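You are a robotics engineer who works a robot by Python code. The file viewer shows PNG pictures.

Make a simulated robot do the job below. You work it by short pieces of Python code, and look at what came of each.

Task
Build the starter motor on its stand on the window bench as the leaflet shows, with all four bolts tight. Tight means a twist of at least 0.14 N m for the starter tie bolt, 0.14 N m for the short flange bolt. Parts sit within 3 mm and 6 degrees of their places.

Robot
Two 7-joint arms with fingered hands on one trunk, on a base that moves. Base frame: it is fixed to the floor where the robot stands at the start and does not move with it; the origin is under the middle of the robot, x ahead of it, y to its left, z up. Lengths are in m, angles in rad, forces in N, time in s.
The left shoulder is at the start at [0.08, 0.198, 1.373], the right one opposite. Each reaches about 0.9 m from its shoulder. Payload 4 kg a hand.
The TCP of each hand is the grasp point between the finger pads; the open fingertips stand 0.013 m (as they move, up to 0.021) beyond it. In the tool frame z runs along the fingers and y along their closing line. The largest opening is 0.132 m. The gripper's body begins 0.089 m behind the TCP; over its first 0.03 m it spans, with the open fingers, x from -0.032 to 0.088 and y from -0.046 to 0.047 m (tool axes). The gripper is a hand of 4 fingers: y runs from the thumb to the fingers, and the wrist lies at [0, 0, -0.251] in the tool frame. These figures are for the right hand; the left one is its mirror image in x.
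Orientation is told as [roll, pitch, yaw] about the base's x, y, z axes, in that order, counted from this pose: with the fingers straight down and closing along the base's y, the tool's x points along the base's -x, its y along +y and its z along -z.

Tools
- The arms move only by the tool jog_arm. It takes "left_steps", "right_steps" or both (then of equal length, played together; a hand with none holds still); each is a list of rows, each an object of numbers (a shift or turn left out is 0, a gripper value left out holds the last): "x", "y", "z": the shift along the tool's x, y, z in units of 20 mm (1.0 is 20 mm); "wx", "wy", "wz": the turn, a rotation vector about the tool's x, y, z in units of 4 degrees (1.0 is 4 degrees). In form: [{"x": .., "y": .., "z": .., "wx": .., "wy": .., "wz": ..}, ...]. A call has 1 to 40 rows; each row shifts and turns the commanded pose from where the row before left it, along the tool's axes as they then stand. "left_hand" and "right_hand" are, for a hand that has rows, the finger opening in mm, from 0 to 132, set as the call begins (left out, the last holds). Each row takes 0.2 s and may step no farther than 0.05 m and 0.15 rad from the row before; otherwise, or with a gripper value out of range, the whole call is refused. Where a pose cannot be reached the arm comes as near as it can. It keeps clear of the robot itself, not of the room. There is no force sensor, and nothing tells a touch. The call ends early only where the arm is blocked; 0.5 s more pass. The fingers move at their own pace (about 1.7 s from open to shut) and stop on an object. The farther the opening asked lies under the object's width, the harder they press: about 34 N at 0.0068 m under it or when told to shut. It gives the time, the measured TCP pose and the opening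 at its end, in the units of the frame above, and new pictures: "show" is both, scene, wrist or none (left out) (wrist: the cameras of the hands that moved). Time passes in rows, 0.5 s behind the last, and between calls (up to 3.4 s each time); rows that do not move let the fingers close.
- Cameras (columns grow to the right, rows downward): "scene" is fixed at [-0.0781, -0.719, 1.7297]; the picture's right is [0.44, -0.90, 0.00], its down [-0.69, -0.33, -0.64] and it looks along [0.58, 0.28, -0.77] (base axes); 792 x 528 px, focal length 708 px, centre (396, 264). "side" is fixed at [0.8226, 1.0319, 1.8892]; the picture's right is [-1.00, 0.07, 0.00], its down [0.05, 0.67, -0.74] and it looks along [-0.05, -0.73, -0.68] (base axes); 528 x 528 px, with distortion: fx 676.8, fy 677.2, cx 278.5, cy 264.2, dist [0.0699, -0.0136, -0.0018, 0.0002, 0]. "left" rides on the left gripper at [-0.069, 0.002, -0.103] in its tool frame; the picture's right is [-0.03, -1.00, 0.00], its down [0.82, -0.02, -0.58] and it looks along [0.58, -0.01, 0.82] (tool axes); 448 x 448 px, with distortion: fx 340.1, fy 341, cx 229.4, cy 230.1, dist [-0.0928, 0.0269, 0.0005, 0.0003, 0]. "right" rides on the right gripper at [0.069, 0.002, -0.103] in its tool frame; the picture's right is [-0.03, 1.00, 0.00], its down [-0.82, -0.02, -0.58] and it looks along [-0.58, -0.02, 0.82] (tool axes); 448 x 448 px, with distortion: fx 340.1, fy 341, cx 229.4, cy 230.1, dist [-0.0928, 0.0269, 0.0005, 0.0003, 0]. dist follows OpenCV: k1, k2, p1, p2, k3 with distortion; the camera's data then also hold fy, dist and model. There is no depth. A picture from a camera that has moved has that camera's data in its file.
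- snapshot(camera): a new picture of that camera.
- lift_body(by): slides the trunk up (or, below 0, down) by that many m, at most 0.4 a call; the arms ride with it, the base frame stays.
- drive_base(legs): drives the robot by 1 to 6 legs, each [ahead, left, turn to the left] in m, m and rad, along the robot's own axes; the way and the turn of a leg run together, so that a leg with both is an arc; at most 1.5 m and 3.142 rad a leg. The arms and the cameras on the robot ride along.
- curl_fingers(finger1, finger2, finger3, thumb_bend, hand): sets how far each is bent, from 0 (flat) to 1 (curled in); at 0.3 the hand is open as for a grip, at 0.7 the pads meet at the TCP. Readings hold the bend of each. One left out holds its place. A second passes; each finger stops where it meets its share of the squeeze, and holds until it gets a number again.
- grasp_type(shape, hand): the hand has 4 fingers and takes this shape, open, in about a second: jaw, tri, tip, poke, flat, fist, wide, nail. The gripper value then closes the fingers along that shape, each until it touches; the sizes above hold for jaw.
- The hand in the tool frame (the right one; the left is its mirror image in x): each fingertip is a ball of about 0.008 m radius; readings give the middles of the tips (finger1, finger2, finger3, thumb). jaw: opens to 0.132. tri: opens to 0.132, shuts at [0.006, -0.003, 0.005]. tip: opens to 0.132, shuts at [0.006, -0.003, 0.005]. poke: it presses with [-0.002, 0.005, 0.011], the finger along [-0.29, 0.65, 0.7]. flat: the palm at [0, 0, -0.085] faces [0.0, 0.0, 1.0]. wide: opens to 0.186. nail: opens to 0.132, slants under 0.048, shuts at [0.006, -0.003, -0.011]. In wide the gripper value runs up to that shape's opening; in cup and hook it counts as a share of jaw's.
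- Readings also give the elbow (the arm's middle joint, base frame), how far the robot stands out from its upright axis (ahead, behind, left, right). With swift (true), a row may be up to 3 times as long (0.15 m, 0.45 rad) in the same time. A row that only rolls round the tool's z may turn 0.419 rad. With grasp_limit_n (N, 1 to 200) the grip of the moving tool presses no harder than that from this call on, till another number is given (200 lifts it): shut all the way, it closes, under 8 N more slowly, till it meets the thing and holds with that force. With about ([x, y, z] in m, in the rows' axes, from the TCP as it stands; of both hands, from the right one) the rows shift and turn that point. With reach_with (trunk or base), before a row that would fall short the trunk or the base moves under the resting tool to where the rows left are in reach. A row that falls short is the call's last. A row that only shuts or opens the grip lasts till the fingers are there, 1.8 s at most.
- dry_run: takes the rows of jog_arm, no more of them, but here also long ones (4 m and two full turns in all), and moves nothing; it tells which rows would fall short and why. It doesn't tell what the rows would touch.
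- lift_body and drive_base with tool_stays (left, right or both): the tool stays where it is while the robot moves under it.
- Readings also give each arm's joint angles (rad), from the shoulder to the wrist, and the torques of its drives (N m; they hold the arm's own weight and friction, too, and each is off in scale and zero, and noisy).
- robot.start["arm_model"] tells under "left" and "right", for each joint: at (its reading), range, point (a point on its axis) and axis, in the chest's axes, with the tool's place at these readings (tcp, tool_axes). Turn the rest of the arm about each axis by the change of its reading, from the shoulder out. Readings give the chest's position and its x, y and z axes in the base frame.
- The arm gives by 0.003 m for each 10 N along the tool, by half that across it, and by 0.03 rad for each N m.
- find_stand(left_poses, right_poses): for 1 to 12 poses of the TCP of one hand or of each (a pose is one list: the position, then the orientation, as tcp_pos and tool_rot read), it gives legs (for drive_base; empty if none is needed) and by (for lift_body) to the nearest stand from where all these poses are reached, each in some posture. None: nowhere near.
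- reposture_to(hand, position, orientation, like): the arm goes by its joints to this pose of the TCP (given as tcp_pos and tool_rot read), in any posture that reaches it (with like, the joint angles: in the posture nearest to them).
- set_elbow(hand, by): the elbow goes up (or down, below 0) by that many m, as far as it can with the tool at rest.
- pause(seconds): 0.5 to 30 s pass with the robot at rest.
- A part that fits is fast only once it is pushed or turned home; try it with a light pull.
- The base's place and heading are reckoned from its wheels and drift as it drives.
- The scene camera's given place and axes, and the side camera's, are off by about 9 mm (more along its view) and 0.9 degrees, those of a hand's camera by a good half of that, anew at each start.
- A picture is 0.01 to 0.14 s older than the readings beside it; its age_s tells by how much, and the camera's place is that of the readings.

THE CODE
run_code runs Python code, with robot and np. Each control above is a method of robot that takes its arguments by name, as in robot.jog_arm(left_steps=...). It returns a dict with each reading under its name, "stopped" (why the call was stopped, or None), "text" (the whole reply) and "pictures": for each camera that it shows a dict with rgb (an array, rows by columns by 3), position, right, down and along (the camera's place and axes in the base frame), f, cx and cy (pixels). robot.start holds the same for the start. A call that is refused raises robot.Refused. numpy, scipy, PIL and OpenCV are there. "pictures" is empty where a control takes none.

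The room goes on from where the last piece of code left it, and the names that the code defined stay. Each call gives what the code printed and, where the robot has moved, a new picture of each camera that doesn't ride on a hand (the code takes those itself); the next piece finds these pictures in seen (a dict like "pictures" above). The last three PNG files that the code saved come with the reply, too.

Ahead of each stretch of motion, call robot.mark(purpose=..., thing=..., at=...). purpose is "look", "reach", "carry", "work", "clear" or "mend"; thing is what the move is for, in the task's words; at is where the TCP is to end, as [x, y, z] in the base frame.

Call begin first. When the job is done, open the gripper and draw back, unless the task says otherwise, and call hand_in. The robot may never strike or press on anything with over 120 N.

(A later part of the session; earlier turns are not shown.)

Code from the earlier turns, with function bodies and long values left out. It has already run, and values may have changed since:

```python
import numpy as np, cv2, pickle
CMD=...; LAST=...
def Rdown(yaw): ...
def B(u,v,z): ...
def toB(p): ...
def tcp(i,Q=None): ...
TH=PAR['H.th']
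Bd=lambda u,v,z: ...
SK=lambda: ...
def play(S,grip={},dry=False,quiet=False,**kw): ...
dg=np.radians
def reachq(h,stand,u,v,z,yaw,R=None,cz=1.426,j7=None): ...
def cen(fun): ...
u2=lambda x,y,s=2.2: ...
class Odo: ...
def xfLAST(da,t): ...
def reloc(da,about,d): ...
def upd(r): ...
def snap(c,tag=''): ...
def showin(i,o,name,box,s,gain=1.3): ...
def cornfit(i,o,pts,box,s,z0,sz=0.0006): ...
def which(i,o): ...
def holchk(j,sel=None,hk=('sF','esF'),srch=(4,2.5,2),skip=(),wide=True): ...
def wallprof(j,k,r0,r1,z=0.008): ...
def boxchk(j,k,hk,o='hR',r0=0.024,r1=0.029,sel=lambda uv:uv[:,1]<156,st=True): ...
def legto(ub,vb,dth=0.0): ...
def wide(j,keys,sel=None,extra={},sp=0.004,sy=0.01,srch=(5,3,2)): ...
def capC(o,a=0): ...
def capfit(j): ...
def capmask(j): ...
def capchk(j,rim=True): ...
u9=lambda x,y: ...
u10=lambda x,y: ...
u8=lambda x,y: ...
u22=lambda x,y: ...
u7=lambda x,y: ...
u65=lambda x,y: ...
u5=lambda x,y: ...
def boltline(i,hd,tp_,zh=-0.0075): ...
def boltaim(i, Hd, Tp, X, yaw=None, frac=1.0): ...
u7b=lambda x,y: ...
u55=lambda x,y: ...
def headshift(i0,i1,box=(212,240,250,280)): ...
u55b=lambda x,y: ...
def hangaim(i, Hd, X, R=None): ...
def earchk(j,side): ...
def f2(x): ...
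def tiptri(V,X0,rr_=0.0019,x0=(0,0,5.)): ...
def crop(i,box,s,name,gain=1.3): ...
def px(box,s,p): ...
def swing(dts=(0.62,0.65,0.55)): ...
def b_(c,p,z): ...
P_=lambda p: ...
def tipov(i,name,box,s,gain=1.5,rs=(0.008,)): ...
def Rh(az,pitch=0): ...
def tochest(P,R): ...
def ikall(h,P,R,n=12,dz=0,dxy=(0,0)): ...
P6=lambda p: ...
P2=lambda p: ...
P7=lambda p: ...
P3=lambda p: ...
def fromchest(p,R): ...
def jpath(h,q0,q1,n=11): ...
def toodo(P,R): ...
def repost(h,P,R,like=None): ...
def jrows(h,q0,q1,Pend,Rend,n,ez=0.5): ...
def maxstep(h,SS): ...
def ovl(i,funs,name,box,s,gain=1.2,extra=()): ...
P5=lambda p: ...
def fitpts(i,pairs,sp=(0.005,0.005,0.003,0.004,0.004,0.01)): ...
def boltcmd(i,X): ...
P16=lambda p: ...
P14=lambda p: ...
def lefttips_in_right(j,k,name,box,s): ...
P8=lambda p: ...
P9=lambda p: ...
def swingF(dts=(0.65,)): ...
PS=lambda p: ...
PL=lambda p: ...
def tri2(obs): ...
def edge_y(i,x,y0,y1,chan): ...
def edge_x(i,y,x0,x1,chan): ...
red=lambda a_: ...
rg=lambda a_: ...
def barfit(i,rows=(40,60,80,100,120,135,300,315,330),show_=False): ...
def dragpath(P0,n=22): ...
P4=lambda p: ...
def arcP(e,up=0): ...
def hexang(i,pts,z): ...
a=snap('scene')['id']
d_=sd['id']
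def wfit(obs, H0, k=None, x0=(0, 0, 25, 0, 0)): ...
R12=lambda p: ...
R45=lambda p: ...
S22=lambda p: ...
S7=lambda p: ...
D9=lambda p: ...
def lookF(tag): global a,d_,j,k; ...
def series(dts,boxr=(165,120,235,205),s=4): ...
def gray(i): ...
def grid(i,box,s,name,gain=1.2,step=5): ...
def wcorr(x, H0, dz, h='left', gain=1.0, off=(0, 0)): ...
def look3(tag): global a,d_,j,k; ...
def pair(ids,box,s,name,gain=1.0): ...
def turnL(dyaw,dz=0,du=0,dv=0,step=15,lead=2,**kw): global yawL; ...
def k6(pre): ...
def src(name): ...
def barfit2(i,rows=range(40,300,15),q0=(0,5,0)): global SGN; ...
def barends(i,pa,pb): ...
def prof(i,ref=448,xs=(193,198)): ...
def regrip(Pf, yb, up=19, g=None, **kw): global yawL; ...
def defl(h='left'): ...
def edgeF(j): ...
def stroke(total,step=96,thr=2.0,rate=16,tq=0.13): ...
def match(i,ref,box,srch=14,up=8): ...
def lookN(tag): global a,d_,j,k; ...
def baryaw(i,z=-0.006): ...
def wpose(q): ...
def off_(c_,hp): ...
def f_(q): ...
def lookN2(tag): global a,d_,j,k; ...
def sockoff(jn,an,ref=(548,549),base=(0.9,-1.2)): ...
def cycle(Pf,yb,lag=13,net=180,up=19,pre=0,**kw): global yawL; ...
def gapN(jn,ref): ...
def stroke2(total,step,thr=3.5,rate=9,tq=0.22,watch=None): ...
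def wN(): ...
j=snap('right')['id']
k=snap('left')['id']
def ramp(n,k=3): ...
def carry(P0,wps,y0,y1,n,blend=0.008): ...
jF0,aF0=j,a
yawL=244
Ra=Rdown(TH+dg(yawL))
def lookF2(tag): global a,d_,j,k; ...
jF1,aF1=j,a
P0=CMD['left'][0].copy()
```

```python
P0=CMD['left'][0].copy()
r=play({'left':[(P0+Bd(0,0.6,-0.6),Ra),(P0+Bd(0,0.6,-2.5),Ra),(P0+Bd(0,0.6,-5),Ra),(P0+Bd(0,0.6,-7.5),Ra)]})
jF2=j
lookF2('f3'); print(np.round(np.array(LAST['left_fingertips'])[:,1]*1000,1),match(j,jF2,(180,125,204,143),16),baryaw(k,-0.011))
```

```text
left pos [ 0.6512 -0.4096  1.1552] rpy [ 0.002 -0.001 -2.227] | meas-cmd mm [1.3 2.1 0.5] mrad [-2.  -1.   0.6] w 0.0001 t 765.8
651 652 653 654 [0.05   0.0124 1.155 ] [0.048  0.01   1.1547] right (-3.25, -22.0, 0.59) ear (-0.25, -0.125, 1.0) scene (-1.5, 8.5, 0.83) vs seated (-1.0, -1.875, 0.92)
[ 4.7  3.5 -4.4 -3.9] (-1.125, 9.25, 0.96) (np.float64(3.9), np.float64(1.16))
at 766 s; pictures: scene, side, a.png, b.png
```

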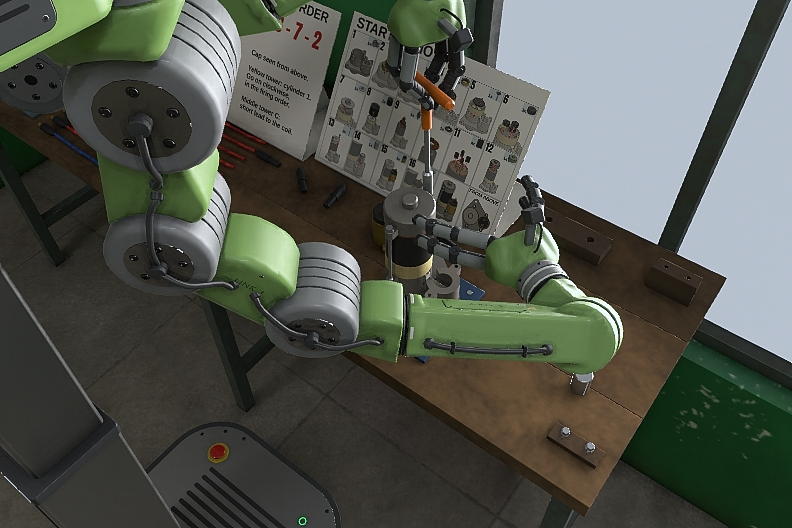

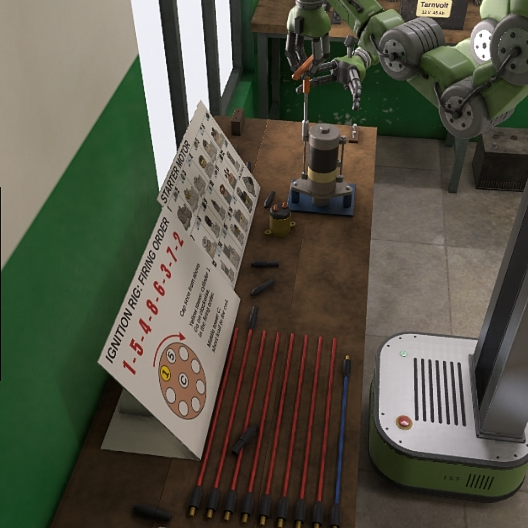

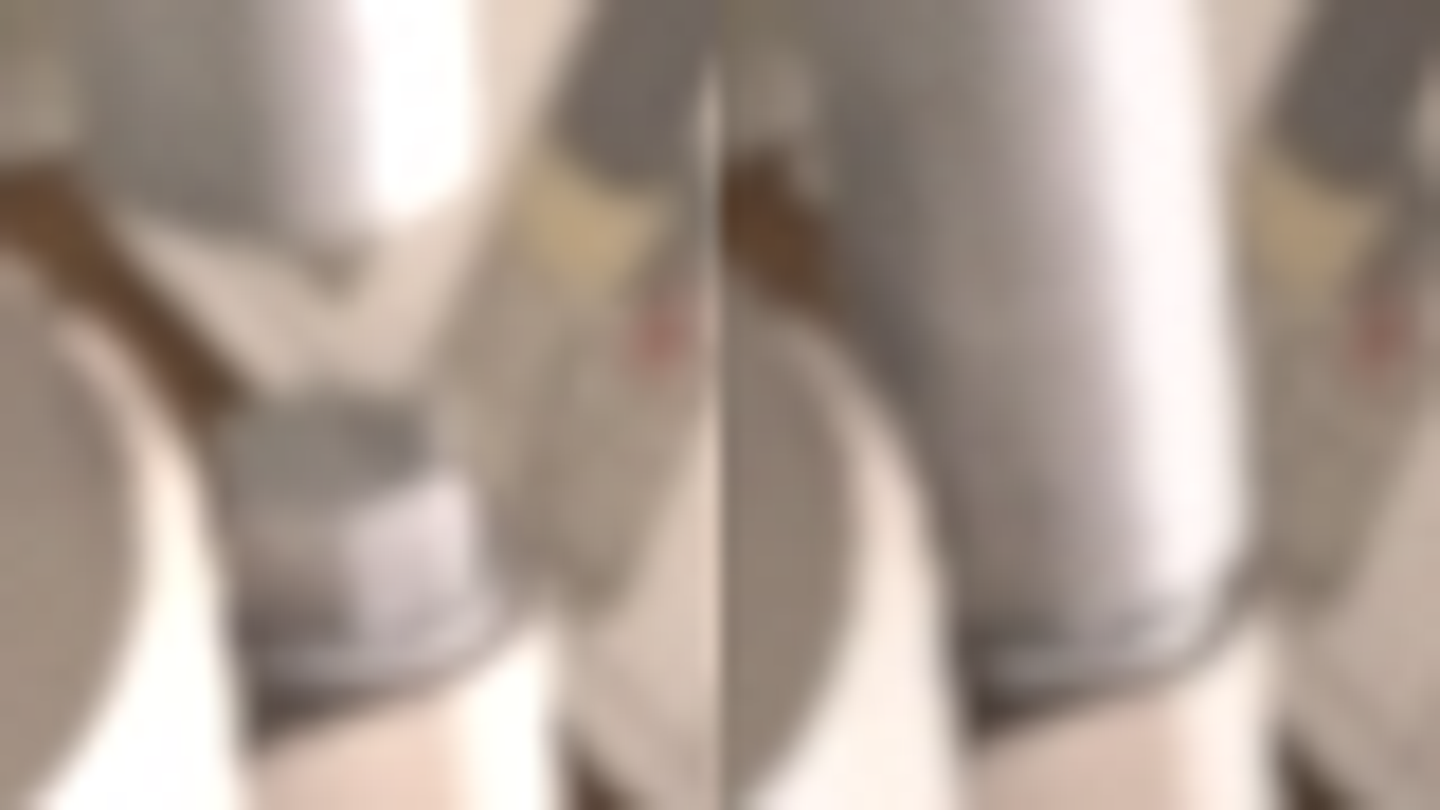

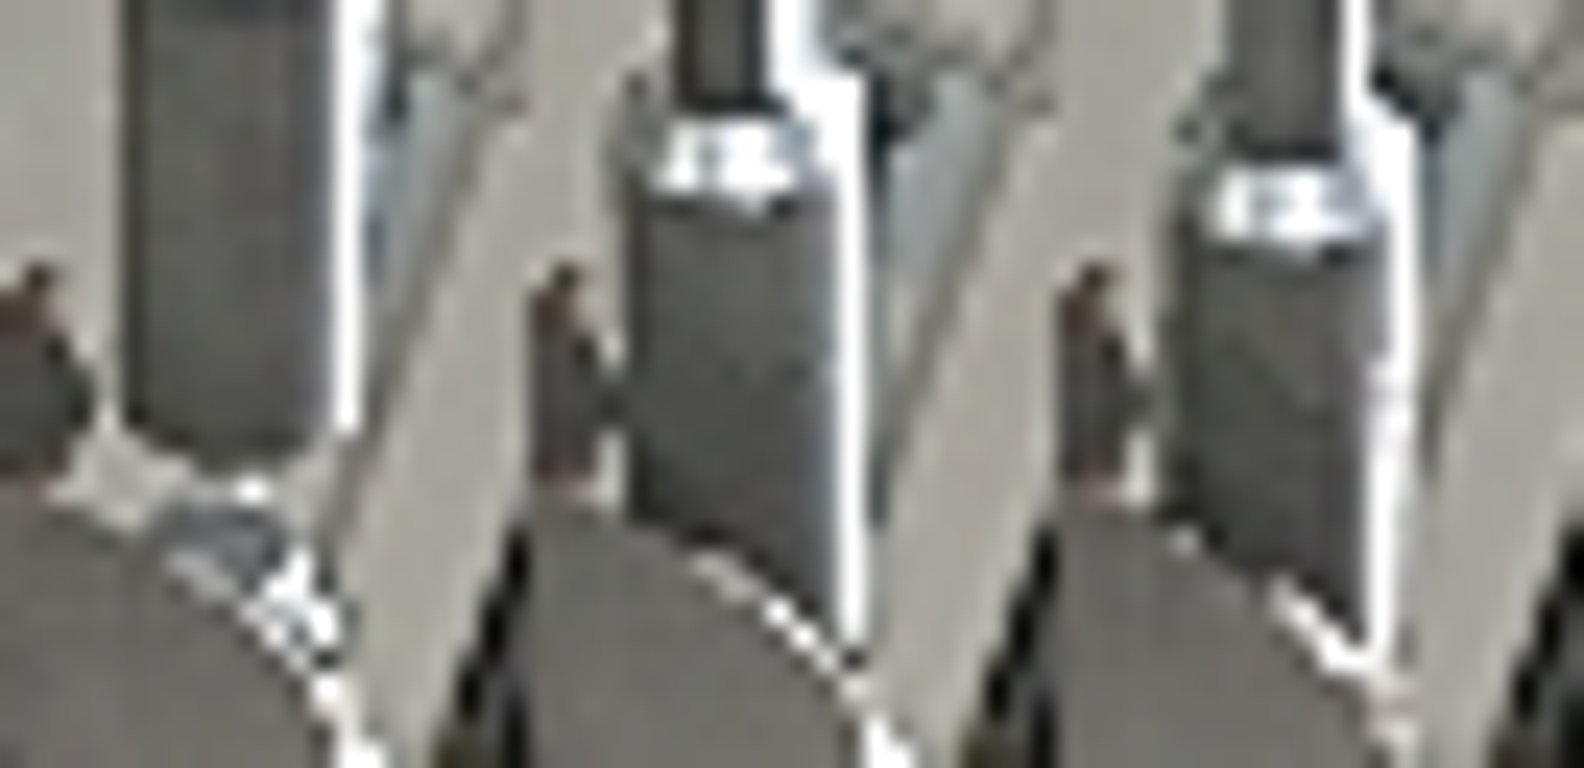

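```python
for n in ['go','play','turnL','stroke2','regrip','cycle','grip','wfit','wcorr','lookF2']:
    try:
        src(n)
    except Exception as e: print(n,e)
```

```text
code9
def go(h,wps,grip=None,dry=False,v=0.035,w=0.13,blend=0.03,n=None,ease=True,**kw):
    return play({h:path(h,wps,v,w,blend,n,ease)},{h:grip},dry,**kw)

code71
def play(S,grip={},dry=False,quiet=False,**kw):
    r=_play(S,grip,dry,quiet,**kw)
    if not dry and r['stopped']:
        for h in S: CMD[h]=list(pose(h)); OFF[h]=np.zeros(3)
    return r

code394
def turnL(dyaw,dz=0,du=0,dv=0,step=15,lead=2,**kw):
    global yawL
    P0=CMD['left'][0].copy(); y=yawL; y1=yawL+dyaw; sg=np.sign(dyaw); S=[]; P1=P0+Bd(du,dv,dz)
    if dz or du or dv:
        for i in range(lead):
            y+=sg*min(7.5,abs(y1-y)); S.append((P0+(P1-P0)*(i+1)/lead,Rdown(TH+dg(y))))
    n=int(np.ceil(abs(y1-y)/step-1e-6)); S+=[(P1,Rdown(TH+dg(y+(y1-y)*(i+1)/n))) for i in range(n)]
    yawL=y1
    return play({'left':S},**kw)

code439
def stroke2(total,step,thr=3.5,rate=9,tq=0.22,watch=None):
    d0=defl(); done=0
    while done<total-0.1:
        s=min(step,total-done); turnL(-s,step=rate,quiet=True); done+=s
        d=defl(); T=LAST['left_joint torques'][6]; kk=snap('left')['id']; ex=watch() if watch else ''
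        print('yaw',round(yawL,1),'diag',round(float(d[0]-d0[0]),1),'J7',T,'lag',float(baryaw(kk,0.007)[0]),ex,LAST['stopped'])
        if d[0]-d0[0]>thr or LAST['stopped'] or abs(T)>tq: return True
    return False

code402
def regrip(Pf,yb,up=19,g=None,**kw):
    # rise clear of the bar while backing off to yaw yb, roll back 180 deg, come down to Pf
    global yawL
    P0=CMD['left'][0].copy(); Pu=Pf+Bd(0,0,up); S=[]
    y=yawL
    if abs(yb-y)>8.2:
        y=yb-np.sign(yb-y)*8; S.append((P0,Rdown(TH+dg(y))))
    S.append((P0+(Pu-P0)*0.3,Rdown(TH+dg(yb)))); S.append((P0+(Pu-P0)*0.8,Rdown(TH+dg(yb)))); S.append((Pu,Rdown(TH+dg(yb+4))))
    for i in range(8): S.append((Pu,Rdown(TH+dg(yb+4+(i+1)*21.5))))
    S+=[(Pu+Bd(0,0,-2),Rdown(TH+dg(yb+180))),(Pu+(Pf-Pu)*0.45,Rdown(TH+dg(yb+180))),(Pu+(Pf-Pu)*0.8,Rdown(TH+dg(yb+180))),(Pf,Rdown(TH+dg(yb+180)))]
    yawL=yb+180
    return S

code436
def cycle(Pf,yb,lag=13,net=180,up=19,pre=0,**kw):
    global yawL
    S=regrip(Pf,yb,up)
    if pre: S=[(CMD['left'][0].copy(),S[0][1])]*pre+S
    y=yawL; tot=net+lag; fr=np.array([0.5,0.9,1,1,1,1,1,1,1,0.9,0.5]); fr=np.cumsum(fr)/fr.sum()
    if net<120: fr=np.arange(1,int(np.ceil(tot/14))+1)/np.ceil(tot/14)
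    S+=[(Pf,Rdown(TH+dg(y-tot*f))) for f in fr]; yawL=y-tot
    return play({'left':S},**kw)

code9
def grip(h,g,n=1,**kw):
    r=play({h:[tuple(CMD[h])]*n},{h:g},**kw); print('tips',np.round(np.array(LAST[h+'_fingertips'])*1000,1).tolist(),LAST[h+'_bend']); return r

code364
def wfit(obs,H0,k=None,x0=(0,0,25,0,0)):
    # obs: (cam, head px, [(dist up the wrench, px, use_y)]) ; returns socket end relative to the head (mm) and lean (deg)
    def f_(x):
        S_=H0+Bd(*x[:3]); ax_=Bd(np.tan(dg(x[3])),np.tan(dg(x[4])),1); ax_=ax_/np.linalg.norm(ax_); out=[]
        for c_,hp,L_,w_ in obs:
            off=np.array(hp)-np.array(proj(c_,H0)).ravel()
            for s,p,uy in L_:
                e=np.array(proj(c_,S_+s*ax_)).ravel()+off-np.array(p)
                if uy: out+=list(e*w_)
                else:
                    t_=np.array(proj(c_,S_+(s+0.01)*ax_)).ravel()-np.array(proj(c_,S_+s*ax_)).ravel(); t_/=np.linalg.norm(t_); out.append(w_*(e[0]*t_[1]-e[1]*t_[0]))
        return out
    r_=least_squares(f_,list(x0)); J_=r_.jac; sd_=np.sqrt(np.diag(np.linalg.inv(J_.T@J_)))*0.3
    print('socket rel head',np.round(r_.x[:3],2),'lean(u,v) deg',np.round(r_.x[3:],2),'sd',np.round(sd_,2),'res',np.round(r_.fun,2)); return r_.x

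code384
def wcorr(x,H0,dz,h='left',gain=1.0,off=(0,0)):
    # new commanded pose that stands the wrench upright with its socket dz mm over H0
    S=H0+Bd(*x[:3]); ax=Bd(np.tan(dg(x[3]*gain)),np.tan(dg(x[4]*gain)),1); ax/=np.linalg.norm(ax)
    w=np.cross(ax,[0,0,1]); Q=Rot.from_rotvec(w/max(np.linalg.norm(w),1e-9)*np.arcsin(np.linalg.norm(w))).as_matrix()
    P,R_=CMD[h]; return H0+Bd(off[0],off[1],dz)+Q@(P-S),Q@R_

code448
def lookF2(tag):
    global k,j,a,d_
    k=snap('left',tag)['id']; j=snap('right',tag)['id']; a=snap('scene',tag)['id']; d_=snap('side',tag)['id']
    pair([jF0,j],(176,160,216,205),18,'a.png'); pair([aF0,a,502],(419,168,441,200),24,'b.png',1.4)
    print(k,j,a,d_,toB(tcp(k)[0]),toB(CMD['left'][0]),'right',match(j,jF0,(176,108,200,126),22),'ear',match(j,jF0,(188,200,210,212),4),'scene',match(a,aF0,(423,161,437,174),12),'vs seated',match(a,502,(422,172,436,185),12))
at 766 s; pictures: none, as the robot has not moved
```

```python
lookF2('chk')
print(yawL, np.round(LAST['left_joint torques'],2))
for n in ['defl','baryaw','crop','pair','snap']:
    src(n)
crop(a,(330,60,530,260),4,'c.png')
```

```text
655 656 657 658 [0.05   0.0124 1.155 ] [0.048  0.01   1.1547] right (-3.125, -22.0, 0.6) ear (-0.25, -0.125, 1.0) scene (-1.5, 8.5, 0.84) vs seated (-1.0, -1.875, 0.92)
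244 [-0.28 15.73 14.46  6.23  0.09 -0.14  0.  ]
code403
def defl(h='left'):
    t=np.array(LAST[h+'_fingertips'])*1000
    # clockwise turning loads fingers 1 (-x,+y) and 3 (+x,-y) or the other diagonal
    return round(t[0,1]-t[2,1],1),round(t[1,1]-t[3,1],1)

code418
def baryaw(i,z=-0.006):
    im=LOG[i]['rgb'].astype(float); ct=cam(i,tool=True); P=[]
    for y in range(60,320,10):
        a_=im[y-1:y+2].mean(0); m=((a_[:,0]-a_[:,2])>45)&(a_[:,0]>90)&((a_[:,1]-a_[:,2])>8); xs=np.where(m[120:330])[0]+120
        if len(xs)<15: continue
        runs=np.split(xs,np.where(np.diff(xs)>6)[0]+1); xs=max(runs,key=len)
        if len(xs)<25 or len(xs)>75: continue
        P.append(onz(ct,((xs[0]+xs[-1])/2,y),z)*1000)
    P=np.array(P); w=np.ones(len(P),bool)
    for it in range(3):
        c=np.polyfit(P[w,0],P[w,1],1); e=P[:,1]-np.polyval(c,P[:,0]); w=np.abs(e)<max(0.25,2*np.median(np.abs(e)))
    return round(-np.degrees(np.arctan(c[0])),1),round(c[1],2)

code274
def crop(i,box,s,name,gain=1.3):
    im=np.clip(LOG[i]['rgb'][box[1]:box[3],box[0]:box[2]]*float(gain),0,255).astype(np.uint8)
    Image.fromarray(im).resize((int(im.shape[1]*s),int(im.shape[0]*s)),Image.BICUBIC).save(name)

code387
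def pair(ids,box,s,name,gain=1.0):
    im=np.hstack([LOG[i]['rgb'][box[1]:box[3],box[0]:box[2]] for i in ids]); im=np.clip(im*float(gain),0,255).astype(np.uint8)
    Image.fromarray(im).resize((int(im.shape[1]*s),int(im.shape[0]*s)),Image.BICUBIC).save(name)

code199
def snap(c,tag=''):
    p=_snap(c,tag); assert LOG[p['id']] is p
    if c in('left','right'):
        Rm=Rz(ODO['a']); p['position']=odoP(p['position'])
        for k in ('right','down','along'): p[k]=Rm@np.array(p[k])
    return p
at 766 s; pictures: a.png, b.png, c.png
```

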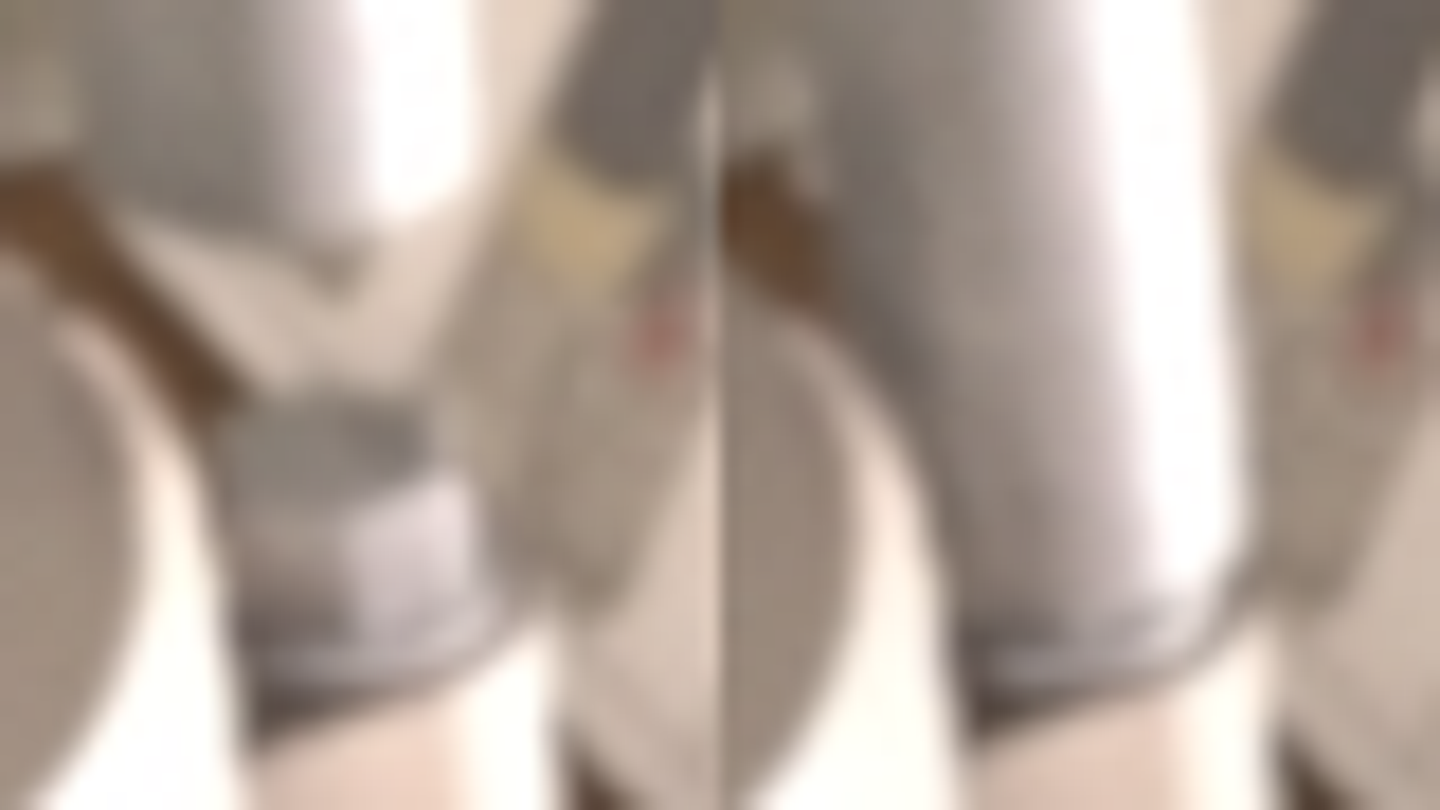

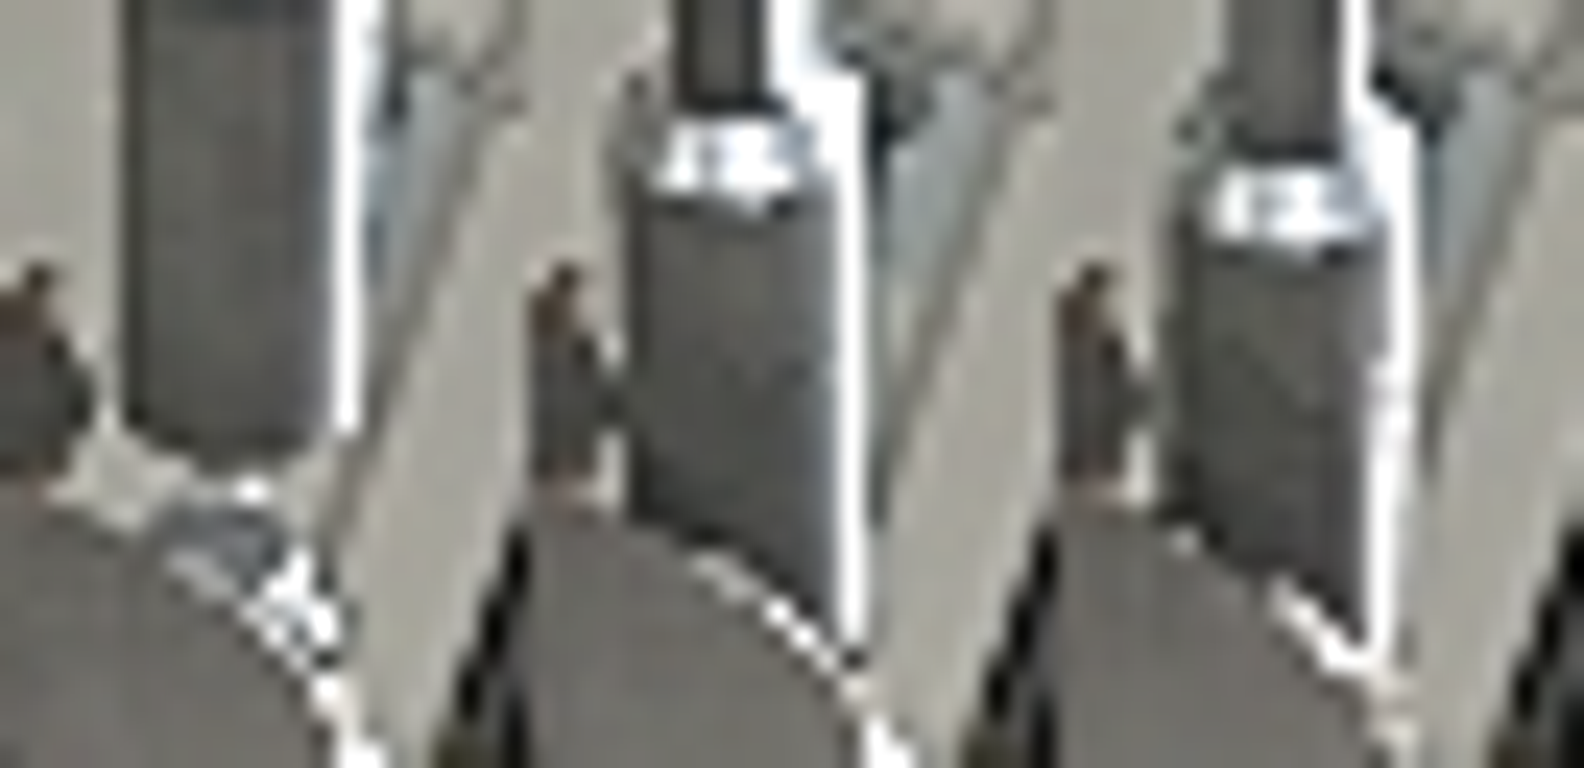

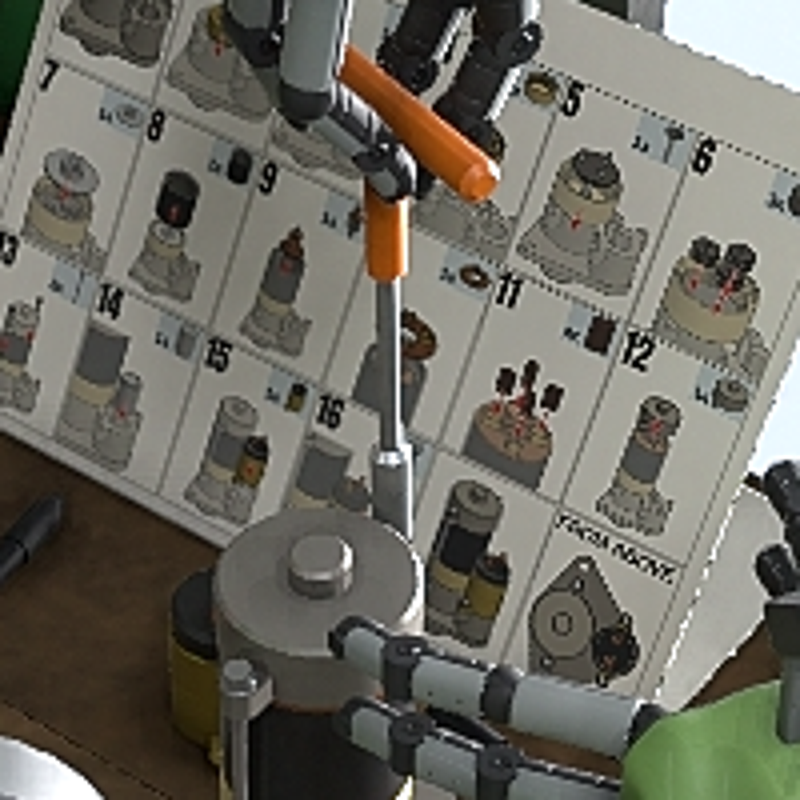

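```python
robot.mark(purpose='work',thing='starter tie bolt',at=B(0.0466,0.0008,1.150).tolist())
Rk=Rdown(TH+dg(246))
play({'left':[(B(0.0473,0.0055,1.1535),Rdown(TH+dg(245))),(B(0.0466,0.0008,1.152),Rk),(B(0.0466,0.0008,1.1495),Rk)]}); yawL=246
lookF2('seat'); print(baryaw(k,-0.012), LAST['left_joint torques'], defl())
```

```text
left pos [ 0.6454 -0.4199  1.1507] rpy [ 0.005 -0.003 -2.194] | meas-cmd mm [-1.3  0.5  1.2] mrad [-5.4 -2.3 -1.3] w 0.0001 t 766.8
659 660 661 662 [0.0472 0.0019 1.151 ] [0.0466 0.0008 1.1495] right (-1.25, -22.0, 0.54) ear (0.25, 0.25, 1.0) scene (-0.25, 10.625, 0.87) vs seated (0.0, 0.125, 0.98)
(np.float64(3.4), np.float64(1.65)) [-0.31, 14.66, 13.38, 5.75, 0.15, -0.11, 0.01] (np.float64(11.9), np.float64(7.8))
at 767 s; pictures: scene, side, a.png, b.png
```

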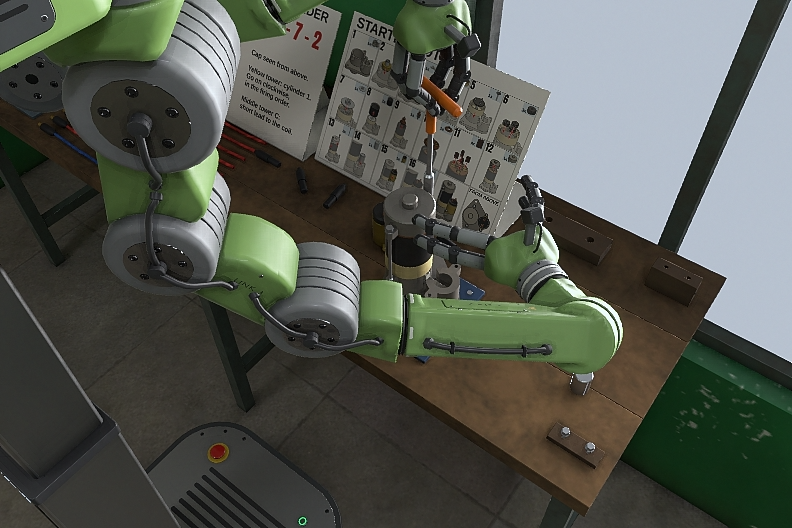

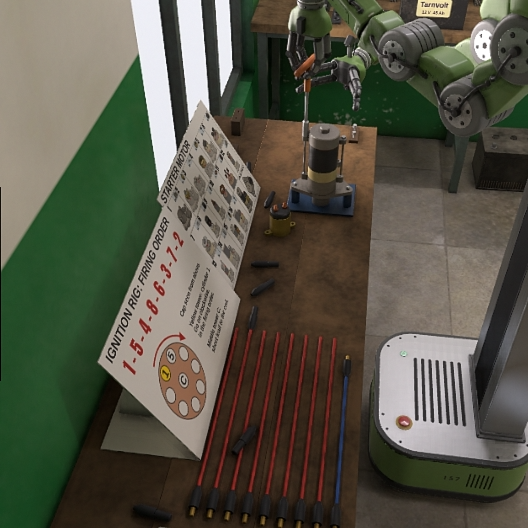

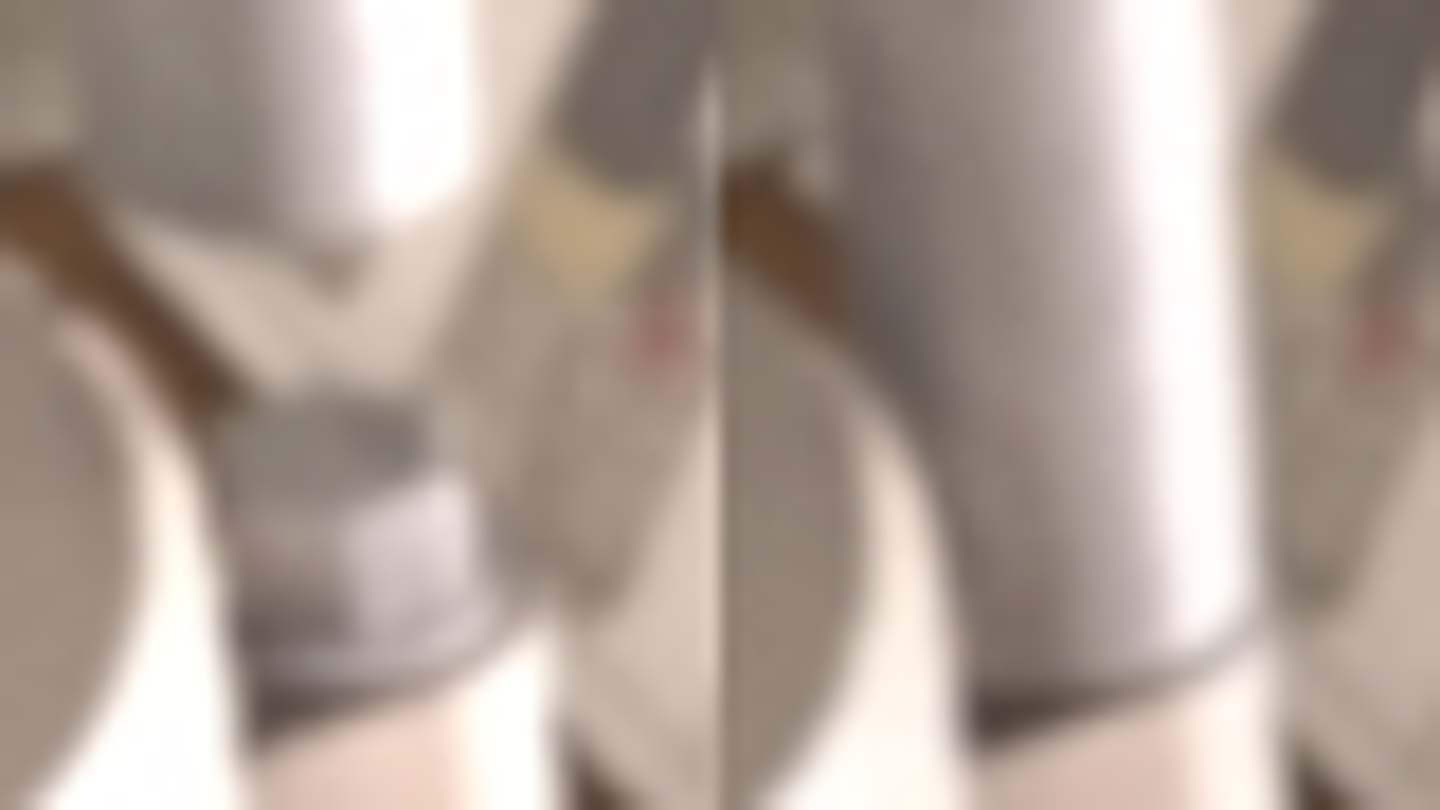

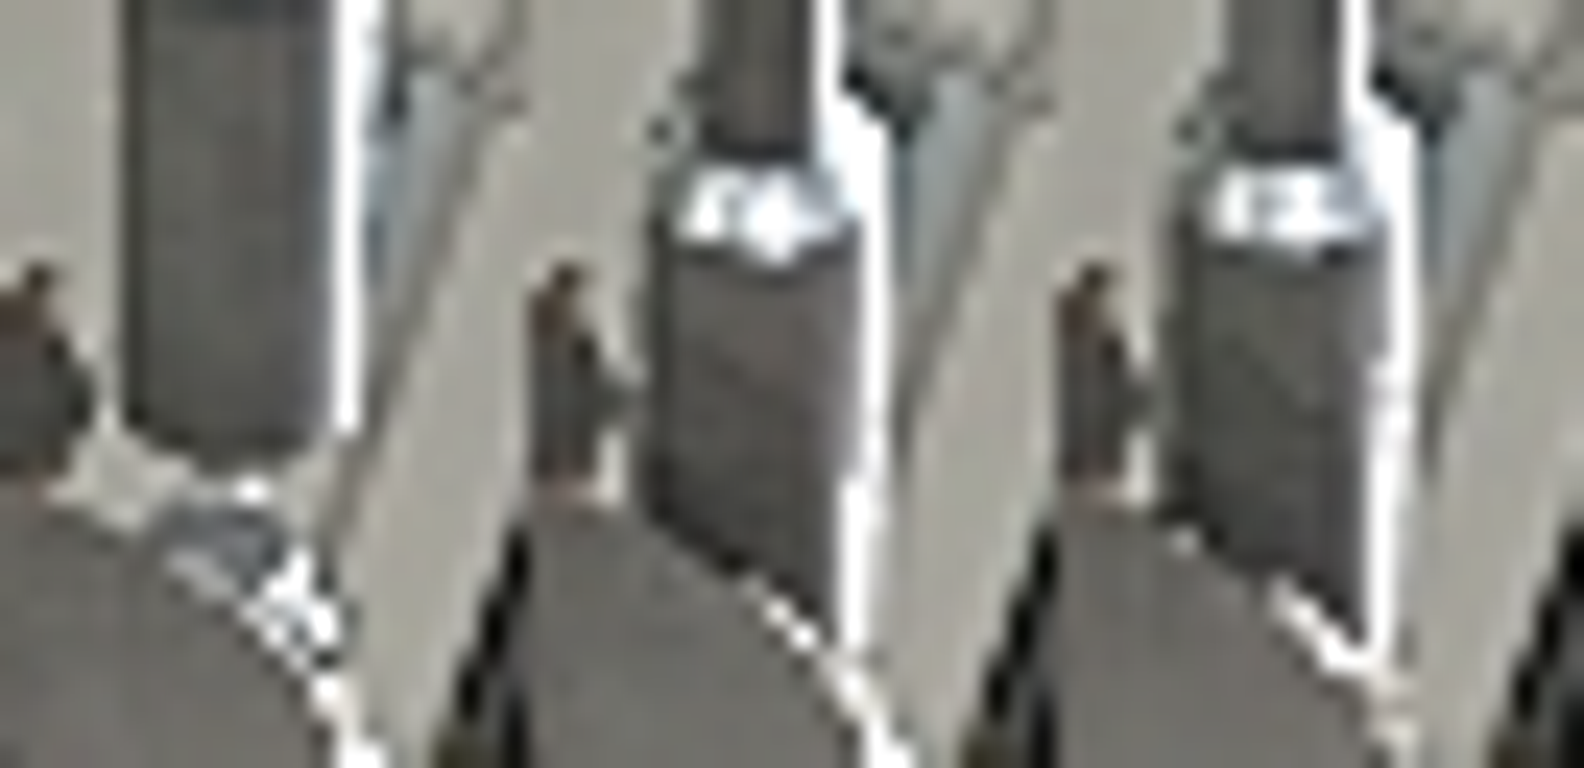

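```python
Pf=B(0.0466,0.0005,1.168)
robot.mark(purpose='work',thing='starter tie bolt',at=Pf.tolist())
P0=CMD['left'][0].copy(); Rk=Rdown(TH+dg(249))
S=[(P0,Rdown(TH+dg(247))),(P0,Rk),(P0+(Pf-P0)*0.35,Rk),(P0+(Pf-P0)*0.75,Rk),(Pf,Rk)]
y=249
for d in [7.5,14,15,15,15,15,10]:
    y-=d; S.append((Pf,Rdown(TH+dg(y))))
play({'left':S},{'left':22},grasp_limit_n=14); yawL=y
k=snap('left')['id']; j=snap('right')['id']; a=snap('scene')['id']
print(yawL,baryaw(k,0.007),LAST['left_joint torques'],defl(),'seat',match(a,502,(422,172,436,185),12))
crop(k,(60,40,400,380),2.5,'a.png'); crop(j,(20,120,260,280),5,'b.png',1.0)
```

```text
left pos [ 0.6467 -0.4188  1.1695] rpy [0.002 0.002 2.551] | meas-cmd mm [0.1 1.9 1.5] mrad [-2.8 -0.5  5.1] w 0.0223 t 769.7
157.5 (np.float64(21.7), np.float64(3.07)) [-0.99, 16.59, 13.73, 5.9, 0.2, -0.12, -0.19] (np.float64(42.1), np.float64(39.0)) seat (-0.25, 0.0, 0.95)
at 770 s; pictures: scene, side, a.png, b.png
```

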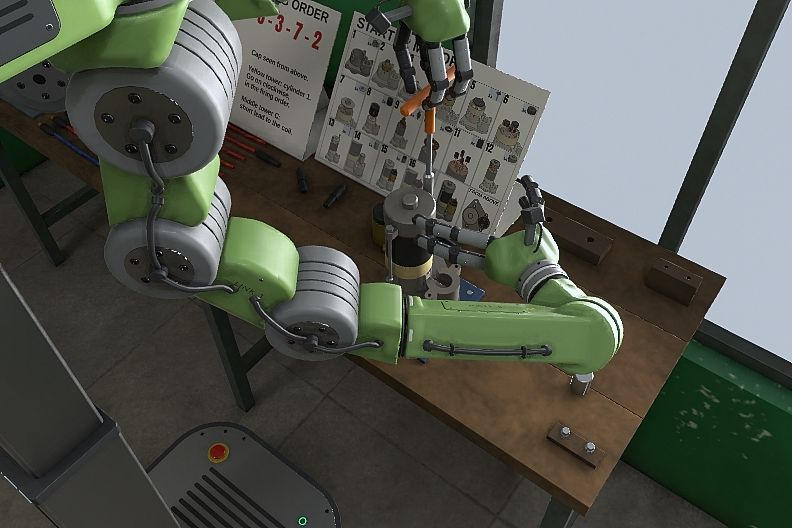

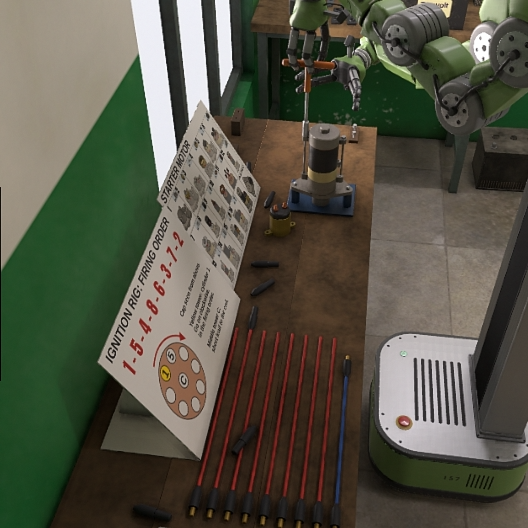

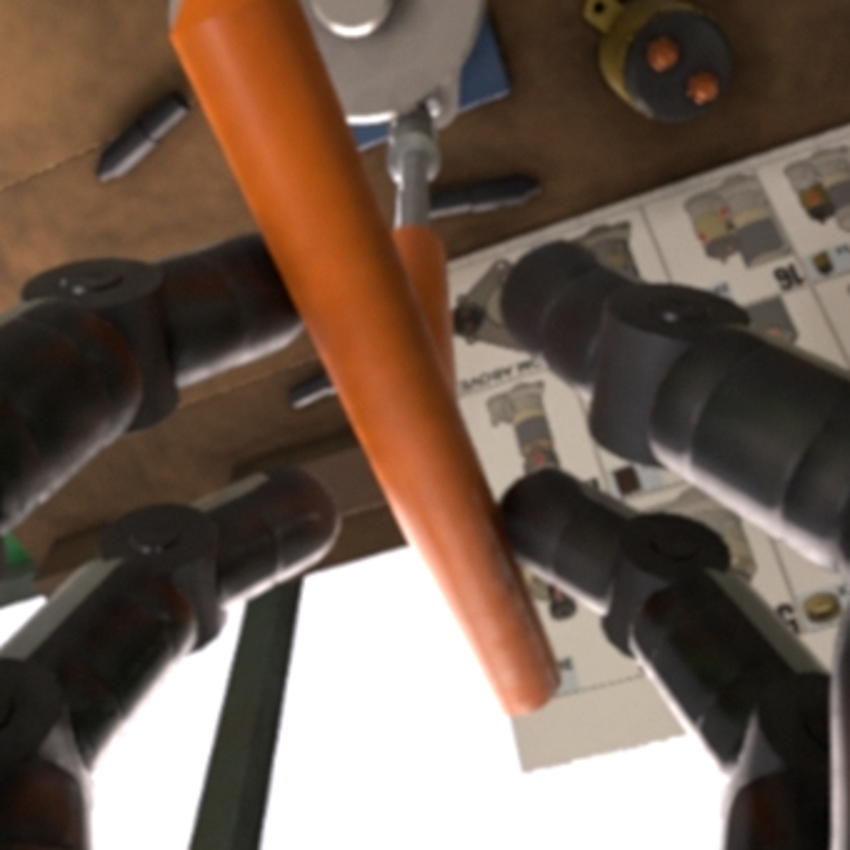

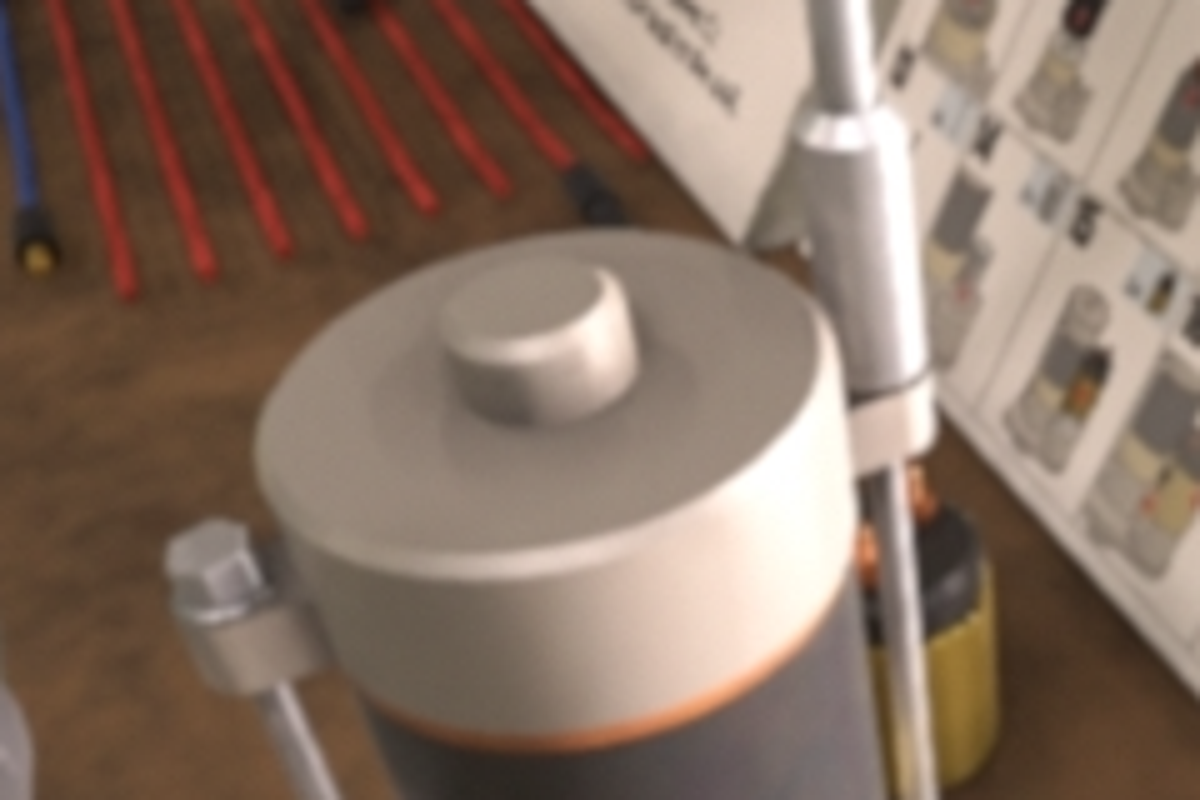

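```python
j0=j
def wcap():
    jj=snap('right')['id']; return match(jj,j0,(52,218,72,250),4), match(jj,j0,(188,200,210,212),4)
stroke2(60,30,thr=6,rate=8,tq=0.27,watch=wcap)
k=snap('left')['id']; crop(k,(60,40,400,380),2.5,'a.png')
```

```text
yaw 127.5 diag -1.2 J7 -0.23 lag 19.4 ((0.125, 0.0, 0.99), (0.0, 0.125, 0.99)) None
yaw 97.5 diag -1.7 J7 -0.3 lag 17.4 ((-0.25, -0.125, 0.99), (-0.125, 0.125, 1.0)) None
at 772 s; pictures: scene, side, a.png
```

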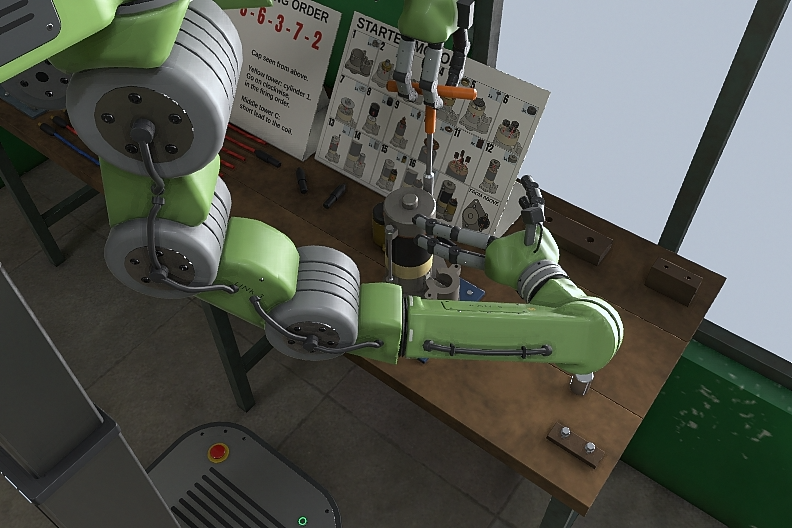

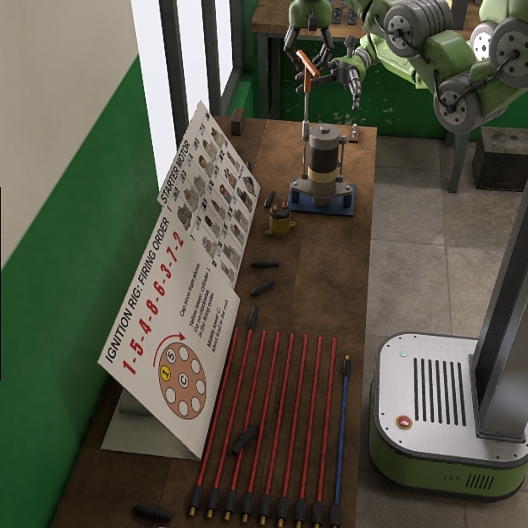

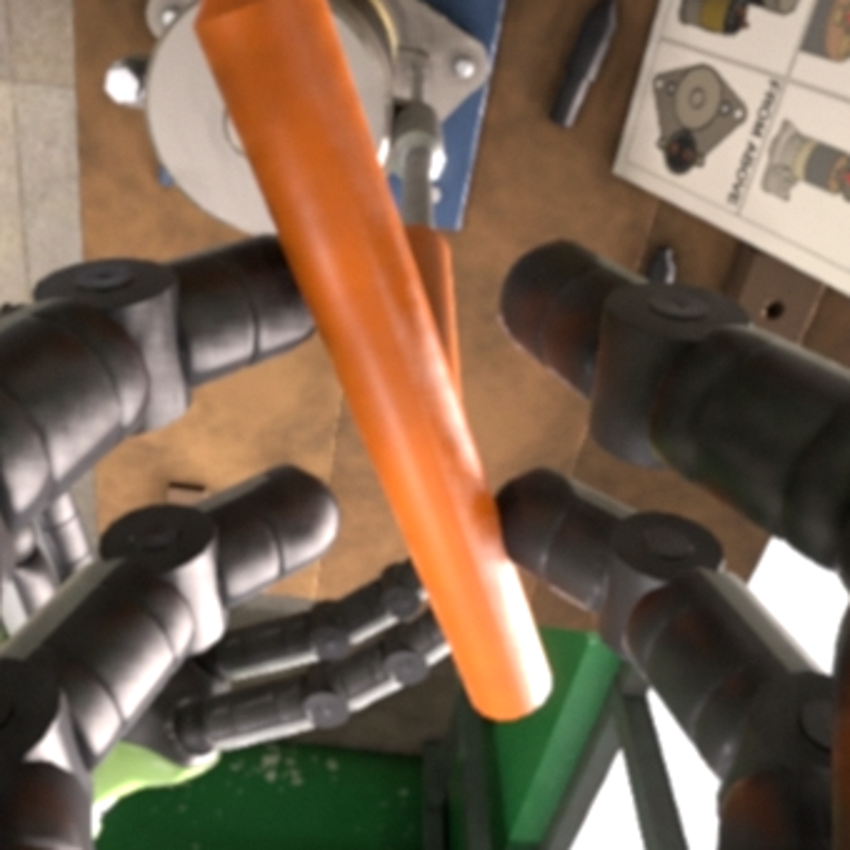

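```python
try: src('src')
except Exception as e: print(e)
import linecache
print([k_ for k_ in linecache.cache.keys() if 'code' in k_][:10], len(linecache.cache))
for n in ['handspheres','clear','pathclear','guard','jrows','ikall','Rh','Rroll']:
    src(n)
```

```text
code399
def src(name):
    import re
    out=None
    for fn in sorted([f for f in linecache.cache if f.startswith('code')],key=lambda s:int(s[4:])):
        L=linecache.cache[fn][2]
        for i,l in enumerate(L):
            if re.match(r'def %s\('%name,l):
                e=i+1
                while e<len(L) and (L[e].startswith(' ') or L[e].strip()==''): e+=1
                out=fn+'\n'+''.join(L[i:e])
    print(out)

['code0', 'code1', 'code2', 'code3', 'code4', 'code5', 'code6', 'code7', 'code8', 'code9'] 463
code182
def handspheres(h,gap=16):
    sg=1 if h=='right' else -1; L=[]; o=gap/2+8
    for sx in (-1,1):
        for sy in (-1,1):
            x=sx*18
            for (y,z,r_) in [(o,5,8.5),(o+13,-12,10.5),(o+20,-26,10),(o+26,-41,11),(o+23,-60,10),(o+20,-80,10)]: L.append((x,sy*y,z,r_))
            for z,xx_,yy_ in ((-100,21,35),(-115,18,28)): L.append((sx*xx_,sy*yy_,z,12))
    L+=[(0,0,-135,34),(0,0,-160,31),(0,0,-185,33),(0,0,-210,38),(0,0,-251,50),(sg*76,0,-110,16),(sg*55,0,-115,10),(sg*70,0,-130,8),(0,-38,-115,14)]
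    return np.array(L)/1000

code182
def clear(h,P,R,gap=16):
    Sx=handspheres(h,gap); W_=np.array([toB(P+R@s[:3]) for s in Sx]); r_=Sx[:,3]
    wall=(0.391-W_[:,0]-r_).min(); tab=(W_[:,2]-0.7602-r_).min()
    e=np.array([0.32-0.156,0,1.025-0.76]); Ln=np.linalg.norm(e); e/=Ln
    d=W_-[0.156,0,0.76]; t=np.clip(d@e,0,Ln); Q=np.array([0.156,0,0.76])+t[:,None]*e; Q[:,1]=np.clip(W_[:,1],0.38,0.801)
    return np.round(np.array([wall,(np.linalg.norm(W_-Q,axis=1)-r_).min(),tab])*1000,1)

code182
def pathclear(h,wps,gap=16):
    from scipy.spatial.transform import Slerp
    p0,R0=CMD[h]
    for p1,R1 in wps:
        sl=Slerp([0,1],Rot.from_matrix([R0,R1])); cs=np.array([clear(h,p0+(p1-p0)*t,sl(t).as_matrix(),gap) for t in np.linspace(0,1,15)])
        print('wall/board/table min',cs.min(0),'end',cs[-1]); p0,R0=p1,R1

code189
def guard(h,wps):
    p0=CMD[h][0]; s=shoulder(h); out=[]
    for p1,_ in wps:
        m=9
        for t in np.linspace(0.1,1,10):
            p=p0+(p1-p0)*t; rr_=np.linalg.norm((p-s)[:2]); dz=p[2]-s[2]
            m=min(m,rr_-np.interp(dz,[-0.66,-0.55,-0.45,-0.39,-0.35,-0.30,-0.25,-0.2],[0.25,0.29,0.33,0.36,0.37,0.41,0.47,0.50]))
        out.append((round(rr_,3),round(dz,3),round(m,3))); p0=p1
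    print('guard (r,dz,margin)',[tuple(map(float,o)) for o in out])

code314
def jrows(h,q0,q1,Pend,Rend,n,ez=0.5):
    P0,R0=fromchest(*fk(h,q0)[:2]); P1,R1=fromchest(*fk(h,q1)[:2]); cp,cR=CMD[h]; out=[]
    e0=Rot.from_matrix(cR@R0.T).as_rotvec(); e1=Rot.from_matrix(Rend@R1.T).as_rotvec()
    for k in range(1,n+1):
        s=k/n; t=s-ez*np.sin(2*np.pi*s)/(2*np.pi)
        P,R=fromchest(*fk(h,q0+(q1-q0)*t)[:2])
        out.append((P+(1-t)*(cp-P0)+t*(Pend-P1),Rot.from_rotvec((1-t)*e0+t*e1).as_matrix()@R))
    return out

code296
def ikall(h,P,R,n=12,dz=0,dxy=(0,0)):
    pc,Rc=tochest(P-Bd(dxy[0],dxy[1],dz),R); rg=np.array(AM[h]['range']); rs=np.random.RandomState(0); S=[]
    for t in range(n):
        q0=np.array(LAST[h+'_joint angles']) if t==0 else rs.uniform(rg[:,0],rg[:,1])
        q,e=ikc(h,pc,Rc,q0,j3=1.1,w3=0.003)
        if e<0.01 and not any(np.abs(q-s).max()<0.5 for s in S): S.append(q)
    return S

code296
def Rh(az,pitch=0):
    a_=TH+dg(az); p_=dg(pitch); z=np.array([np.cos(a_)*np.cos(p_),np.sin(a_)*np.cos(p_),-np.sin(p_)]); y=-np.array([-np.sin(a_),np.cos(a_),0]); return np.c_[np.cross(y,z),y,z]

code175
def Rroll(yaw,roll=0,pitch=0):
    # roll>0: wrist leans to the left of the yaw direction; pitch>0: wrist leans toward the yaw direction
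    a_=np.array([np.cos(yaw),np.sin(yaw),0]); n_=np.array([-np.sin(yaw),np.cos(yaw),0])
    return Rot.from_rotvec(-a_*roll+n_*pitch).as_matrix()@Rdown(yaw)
at 772 s; pictures: none, as the robot has not moved
```

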